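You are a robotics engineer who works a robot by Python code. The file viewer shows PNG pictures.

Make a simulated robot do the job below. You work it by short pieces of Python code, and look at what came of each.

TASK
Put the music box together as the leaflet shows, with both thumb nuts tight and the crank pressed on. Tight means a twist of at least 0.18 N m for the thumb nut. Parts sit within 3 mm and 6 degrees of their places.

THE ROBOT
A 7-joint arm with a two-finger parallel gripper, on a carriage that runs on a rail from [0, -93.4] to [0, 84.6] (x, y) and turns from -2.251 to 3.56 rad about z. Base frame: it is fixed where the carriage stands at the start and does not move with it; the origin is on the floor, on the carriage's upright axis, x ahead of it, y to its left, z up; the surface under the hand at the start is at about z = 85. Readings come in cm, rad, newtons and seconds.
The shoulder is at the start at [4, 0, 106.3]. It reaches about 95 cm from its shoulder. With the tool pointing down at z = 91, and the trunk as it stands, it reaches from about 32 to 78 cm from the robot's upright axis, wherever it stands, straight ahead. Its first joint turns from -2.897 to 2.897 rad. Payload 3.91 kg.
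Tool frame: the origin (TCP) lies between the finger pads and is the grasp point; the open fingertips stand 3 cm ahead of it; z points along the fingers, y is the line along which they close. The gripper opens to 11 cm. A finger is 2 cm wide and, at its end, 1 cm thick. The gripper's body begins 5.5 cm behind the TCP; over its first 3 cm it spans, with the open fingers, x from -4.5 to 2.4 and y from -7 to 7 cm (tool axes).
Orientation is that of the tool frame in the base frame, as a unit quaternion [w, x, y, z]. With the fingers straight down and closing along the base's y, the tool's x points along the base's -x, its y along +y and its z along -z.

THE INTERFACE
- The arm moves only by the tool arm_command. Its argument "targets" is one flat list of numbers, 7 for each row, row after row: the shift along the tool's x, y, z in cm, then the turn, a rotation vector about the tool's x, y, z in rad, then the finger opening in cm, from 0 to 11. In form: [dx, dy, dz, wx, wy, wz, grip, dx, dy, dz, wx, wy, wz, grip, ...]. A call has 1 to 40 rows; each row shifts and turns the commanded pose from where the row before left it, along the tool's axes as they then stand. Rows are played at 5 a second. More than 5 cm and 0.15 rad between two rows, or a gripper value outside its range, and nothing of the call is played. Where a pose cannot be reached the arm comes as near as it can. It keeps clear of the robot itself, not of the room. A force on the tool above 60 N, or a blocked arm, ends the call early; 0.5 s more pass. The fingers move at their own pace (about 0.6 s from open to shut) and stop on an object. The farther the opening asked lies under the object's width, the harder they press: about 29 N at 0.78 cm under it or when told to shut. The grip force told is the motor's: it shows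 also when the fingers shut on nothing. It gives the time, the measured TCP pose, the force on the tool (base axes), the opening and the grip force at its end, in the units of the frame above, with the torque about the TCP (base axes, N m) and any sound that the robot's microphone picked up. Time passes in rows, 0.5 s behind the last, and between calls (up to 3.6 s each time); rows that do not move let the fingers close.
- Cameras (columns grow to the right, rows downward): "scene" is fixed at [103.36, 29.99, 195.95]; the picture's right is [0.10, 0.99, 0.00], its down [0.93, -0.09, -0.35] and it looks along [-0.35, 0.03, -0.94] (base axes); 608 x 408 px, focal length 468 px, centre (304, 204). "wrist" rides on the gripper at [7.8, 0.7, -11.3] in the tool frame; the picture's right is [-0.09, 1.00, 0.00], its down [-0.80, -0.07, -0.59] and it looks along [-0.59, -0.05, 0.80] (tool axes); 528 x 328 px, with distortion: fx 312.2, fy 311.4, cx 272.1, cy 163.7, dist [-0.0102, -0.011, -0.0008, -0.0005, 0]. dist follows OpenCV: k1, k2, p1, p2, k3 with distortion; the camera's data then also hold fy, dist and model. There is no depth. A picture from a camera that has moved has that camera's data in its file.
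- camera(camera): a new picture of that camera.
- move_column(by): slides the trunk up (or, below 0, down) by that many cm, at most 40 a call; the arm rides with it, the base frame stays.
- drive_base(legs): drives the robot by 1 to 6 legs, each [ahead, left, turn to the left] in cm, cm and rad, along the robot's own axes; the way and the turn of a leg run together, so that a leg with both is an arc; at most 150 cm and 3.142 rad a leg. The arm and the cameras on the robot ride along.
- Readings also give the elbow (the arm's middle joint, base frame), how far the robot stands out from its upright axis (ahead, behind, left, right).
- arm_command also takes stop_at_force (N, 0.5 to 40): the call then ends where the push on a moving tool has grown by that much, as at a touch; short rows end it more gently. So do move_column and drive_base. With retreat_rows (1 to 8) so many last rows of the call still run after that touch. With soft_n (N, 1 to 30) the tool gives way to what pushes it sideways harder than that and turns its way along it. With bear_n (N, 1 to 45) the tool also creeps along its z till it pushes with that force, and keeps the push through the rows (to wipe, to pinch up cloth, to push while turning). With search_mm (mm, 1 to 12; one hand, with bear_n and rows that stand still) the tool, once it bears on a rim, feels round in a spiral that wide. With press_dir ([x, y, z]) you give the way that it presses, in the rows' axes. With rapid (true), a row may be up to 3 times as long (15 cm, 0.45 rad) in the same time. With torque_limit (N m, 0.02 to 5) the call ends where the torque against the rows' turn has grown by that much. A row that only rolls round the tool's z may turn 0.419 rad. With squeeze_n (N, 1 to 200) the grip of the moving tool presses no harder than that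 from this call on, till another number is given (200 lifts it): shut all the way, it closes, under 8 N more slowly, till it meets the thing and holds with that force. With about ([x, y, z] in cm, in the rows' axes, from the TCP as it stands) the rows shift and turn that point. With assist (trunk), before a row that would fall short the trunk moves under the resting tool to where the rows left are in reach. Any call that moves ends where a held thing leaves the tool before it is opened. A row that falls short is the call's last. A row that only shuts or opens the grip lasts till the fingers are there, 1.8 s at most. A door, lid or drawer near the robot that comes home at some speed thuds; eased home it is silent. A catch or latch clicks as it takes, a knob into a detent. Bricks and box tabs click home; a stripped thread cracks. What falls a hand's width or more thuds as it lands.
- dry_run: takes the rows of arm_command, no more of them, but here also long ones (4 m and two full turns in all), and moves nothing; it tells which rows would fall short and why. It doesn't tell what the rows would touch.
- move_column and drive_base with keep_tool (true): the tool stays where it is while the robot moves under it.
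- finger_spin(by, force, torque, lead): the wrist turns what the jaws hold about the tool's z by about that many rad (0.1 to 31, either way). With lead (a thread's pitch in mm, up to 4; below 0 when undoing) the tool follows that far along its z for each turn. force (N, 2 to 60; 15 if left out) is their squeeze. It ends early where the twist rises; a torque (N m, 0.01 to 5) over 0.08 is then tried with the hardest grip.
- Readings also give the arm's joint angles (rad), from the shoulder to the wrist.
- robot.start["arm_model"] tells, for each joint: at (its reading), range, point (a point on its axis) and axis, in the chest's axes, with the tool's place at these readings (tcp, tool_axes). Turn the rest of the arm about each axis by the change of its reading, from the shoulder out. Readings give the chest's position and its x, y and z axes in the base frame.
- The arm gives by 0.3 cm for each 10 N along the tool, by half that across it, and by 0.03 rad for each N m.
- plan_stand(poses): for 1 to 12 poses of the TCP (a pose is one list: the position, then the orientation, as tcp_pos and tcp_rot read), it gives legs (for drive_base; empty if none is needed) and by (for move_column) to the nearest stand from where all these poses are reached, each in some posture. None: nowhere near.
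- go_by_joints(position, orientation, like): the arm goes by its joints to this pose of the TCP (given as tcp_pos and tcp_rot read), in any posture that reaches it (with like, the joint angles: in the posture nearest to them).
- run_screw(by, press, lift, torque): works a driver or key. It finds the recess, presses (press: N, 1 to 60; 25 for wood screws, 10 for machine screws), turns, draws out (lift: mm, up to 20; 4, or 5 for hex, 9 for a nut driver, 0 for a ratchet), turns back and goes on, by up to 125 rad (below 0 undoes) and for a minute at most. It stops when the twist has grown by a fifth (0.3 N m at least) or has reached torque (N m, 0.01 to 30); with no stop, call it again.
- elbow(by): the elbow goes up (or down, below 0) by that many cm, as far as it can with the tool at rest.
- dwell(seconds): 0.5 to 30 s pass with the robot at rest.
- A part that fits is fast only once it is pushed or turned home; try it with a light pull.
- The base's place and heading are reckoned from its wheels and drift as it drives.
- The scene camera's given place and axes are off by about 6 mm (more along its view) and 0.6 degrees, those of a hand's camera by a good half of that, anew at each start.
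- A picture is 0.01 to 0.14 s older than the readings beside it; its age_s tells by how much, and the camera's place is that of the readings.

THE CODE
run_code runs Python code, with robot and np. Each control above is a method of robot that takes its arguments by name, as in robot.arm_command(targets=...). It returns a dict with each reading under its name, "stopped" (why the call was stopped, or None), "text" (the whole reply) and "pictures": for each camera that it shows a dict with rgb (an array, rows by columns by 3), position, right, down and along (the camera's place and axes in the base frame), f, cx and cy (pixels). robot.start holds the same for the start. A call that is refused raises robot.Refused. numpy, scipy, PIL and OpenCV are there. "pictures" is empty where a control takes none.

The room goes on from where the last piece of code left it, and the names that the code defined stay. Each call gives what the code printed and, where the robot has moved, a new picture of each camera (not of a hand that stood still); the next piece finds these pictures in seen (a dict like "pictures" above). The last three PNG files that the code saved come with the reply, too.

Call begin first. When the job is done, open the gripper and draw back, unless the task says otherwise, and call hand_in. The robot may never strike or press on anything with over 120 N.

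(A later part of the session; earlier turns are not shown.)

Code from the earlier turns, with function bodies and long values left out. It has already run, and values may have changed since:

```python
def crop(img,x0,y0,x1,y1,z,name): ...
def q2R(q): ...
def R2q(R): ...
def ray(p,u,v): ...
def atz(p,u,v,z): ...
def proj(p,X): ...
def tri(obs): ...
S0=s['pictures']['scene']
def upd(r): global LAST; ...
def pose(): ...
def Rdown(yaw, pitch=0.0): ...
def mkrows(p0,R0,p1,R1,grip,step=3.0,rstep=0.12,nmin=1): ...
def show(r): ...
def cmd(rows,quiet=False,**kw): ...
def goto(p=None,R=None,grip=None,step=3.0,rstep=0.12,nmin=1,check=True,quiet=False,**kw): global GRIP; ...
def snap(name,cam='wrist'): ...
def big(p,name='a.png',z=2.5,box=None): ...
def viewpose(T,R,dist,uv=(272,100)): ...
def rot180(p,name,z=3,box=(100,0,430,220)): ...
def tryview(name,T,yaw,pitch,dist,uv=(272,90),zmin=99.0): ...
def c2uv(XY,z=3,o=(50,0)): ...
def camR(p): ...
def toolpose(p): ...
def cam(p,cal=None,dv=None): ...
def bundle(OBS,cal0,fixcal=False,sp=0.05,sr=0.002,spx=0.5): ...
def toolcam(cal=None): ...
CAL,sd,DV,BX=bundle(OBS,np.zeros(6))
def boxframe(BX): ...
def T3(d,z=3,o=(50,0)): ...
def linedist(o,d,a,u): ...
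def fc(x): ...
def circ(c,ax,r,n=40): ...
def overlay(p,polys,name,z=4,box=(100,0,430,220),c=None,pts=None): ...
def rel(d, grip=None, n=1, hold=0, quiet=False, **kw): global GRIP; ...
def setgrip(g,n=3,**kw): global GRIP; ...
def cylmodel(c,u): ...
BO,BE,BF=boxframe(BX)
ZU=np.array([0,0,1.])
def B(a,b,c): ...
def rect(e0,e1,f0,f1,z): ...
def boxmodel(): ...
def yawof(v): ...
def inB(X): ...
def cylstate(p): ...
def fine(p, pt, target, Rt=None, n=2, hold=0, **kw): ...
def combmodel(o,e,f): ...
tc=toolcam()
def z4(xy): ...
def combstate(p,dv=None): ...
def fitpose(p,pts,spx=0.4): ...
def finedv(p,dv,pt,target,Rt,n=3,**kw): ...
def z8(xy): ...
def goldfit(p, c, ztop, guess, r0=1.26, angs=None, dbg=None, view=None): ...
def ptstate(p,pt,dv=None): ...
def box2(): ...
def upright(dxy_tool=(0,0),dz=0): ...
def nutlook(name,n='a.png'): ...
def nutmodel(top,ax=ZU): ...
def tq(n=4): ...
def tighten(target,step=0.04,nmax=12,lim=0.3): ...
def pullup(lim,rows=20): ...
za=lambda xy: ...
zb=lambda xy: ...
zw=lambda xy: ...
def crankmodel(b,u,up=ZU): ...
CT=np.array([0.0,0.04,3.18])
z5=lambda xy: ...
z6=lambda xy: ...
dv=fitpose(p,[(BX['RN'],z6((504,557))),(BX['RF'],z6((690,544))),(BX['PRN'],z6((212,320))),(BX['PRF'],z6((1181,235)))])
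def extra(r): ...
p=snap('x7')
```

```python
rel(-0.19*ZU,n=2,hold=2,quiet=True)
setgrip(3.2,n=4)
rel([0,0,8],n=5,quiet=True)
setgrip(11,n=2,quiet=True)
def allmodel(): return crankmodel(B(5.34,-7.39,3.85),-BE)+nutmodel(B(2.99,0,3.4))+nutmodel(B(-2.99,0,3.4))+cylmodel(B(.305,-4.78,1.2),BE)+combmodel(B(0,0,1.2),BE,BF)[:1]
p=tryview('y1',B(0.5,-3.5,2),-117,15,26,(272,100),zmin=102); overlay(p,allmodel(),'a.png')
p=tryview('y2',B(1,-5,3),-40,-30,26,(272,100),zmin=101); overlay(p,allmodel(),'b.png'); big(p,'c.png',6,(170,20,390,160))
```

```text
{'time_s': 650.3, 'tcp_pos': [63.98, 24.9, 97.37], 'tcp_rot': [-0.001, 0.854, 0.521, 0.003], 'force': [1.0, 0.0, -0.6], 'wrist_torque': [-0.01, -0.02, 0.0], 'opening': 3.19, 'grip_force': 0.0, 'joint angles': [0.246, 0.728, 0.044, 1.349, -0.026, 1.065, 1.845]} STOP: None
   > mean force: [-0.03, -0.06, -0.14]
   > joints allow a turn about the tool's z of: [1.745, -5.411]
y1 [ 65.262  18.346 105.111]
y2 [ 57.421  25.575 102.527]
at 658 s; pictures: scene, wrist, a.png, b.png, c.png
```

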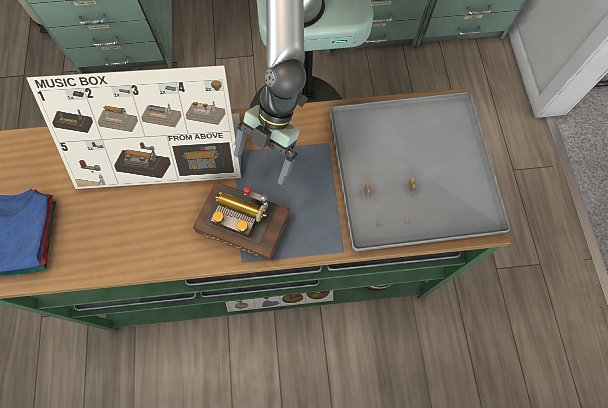

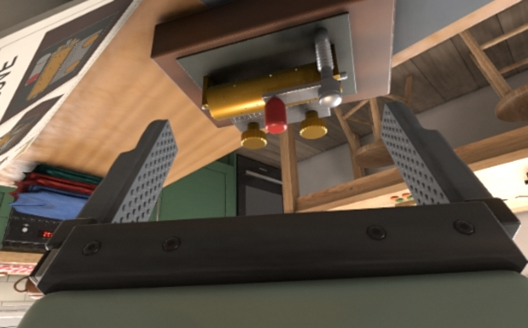

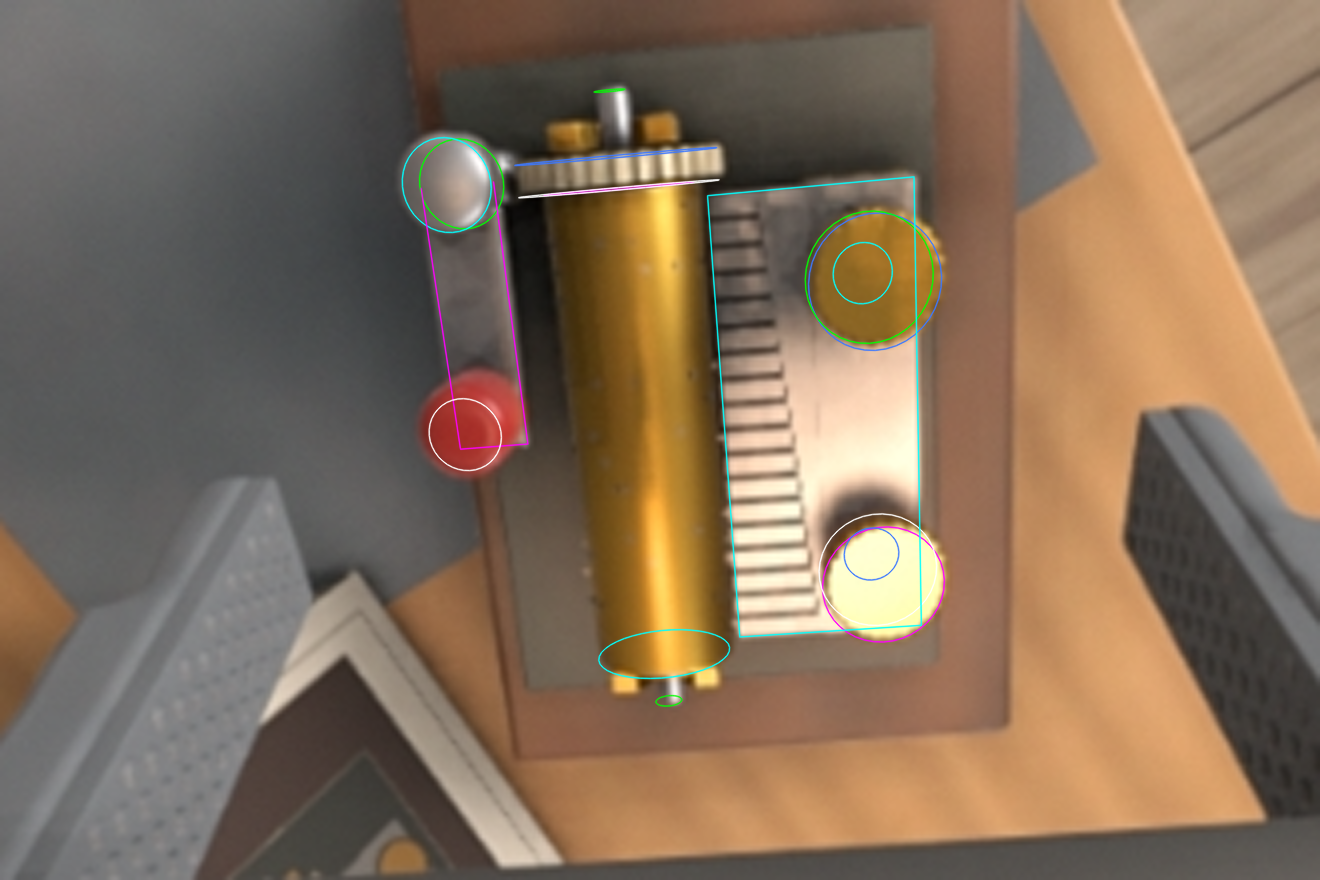

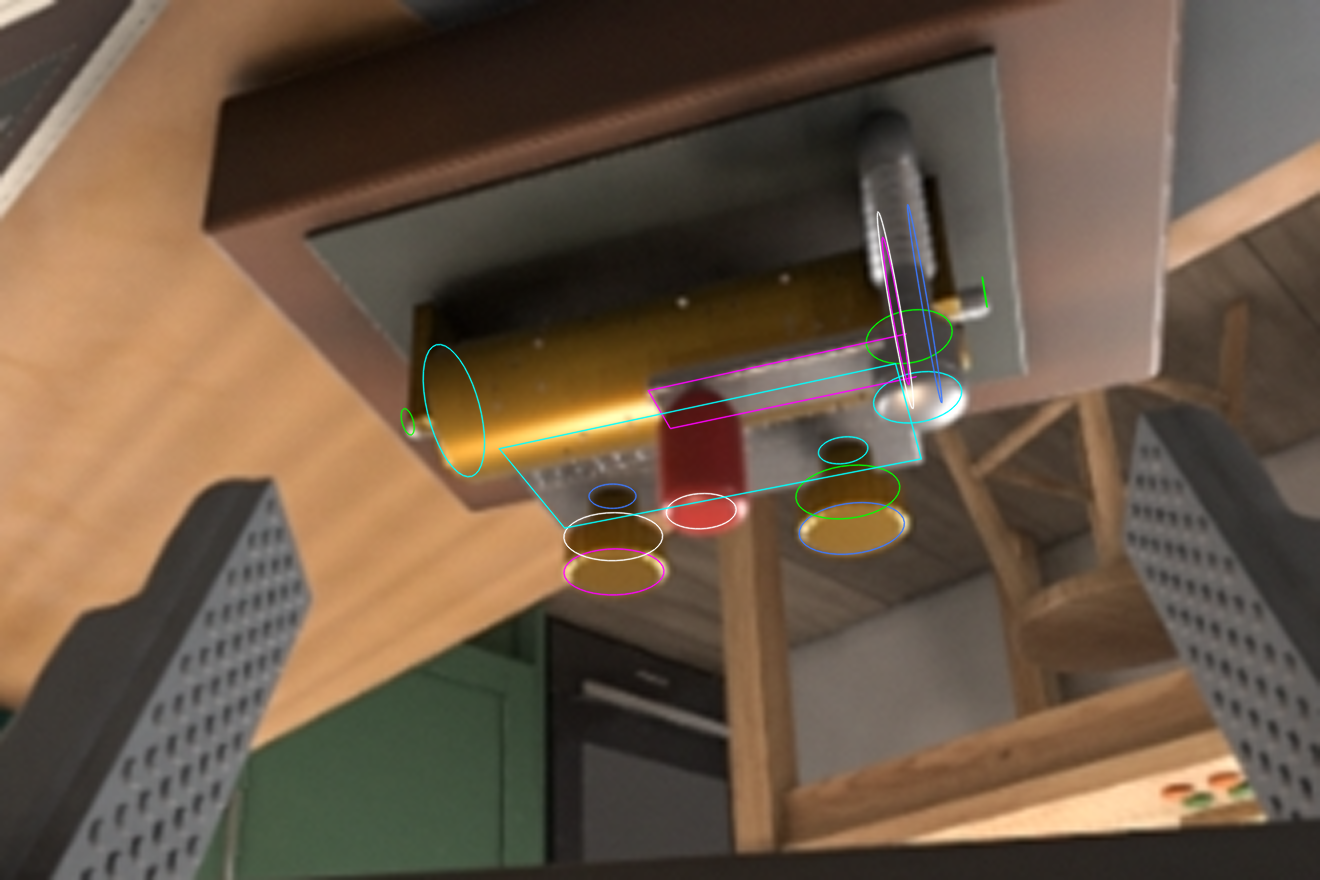

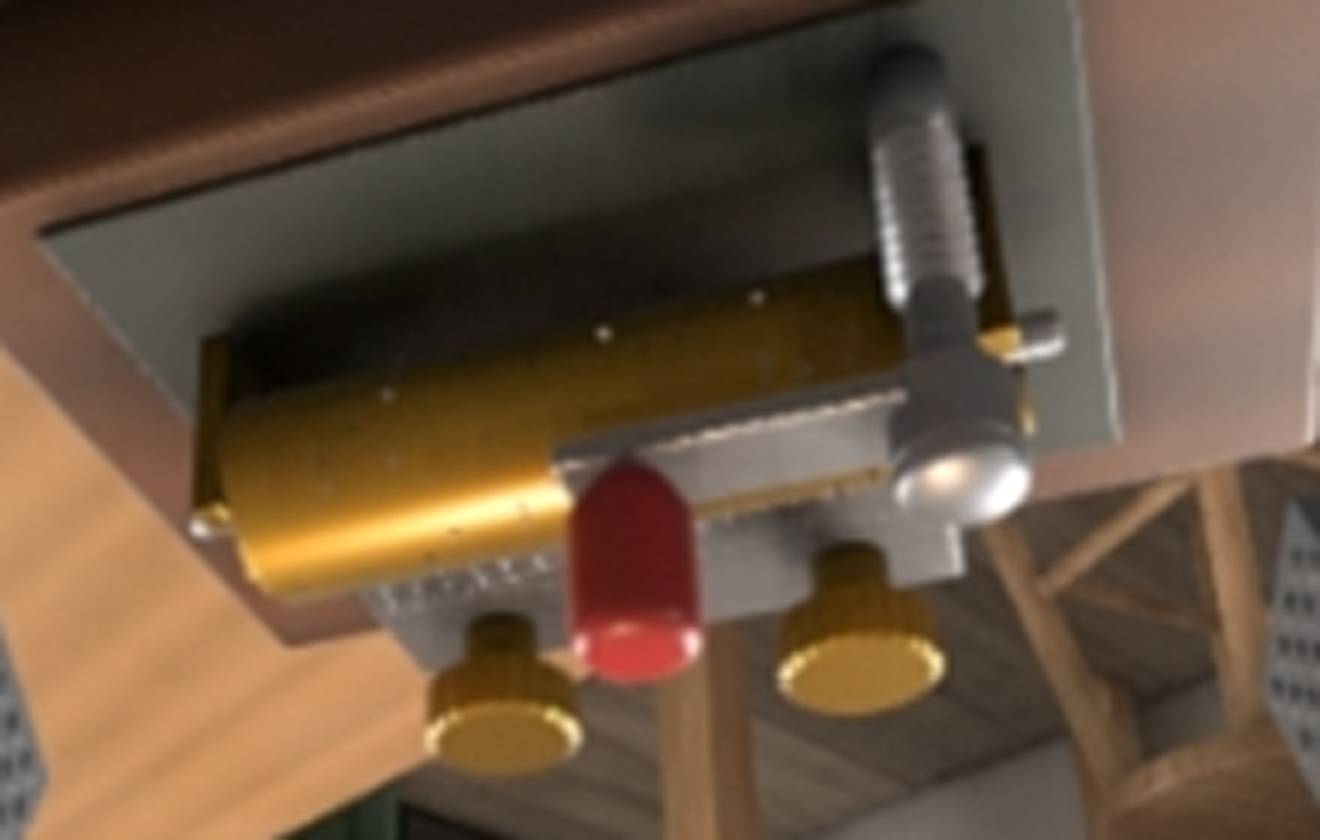

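```python
goto([52,36,114],Rdown(-10),quiet=True)
goto([45,40,118],Rdown(0))
robot.dwell(seconds=2)
p=snap('end','scene')
a=S0['rgb'][50:290,0:530]; b=p['rgb'][50:290,0:530]
crop(np.vstack([a,b]),0,0,530,480,2.4,'a.png')
crop(p['rgb'],180,160,310,275,8,'b.png')
```

```text
{'time_s': 660.6, 'tcp_pos': [45.04, 39.96, 117.99], 'tcp_rot': [-0.001, -0.002, 1.0, 0.001], 'force': [-0.8, -0.1, 0.2], 'wrist_torque': [-0.02, 0.01, -0.01], 'opening': 10.94, 'grip_force': 0.1, 'joint angles': [0.368, 0.045, 0.429, 1.784, -0.017, 1.319, 0.061]} STOP: None
   > joints allow a turn about the tool's z of: [2.967, -2.967]
at 663 s; pictures: scene, wrist, a.png, b.png
```

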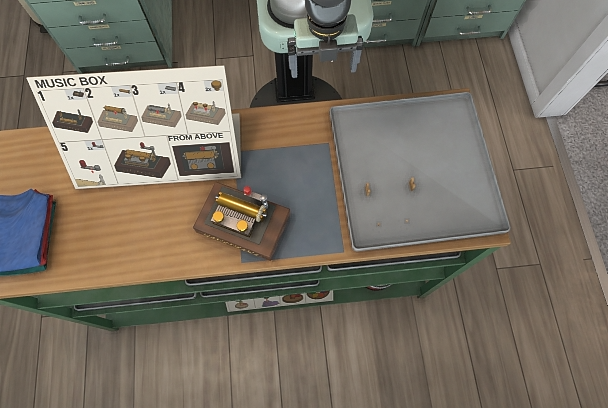

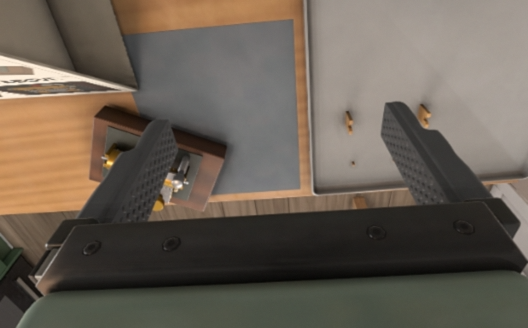

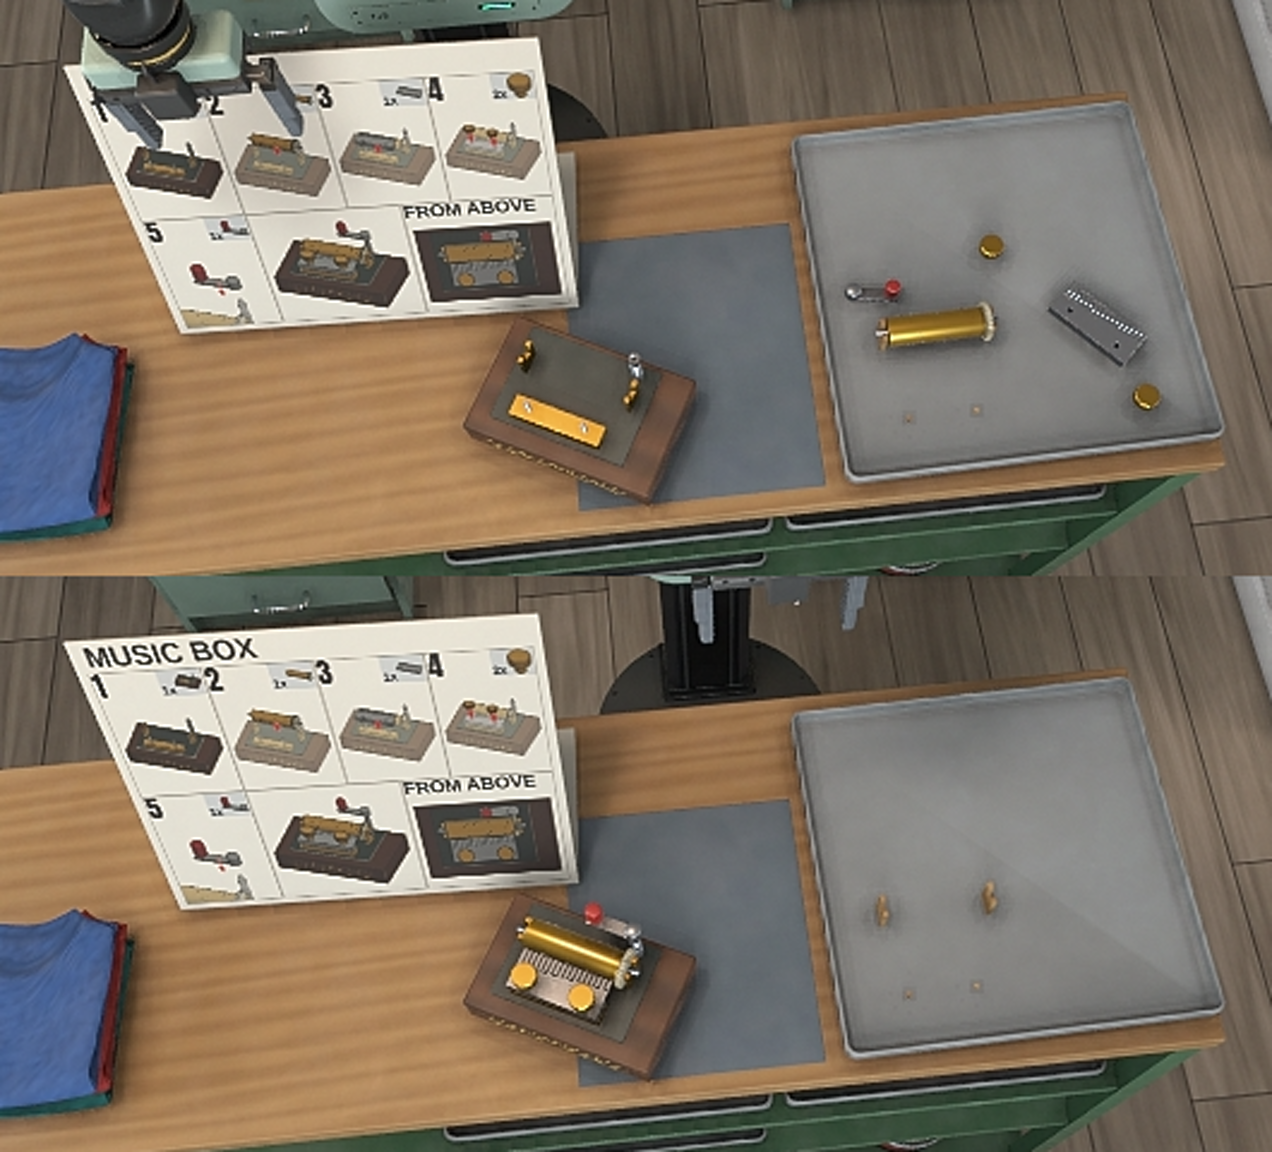

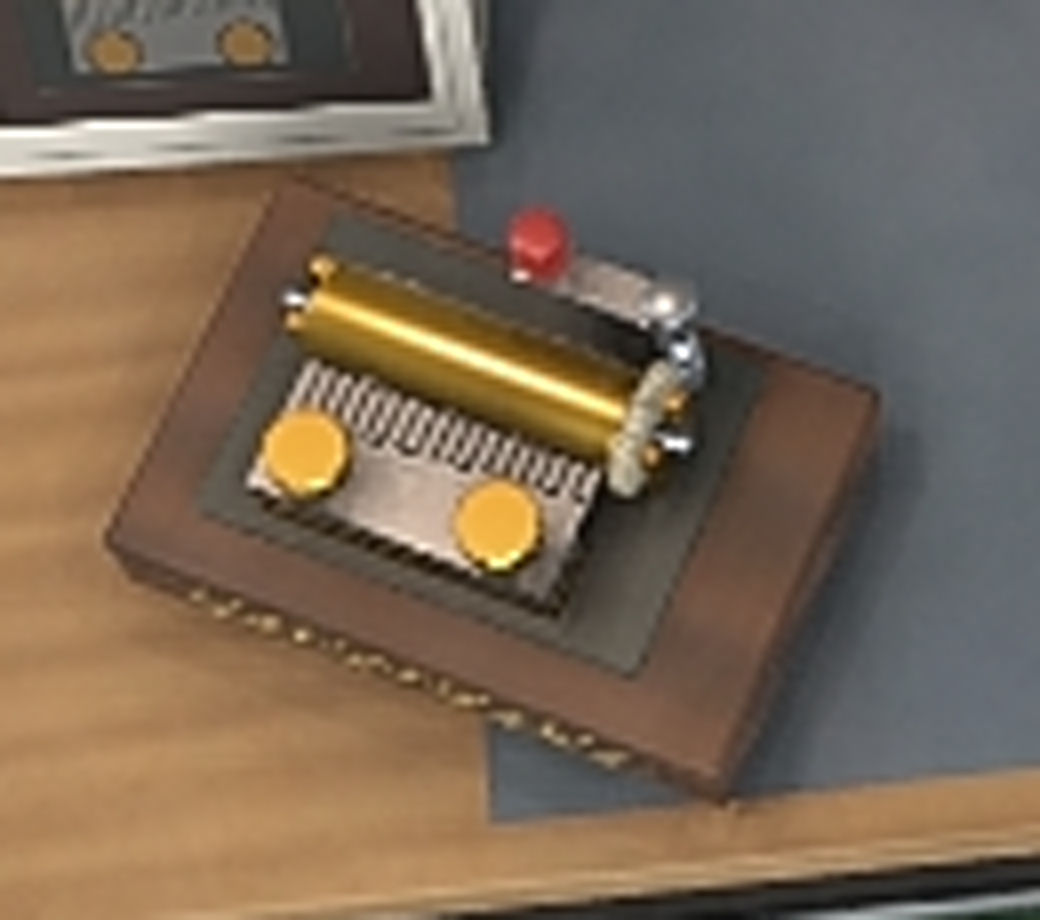

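Request:
hand_in()

```text
Handed in.
```

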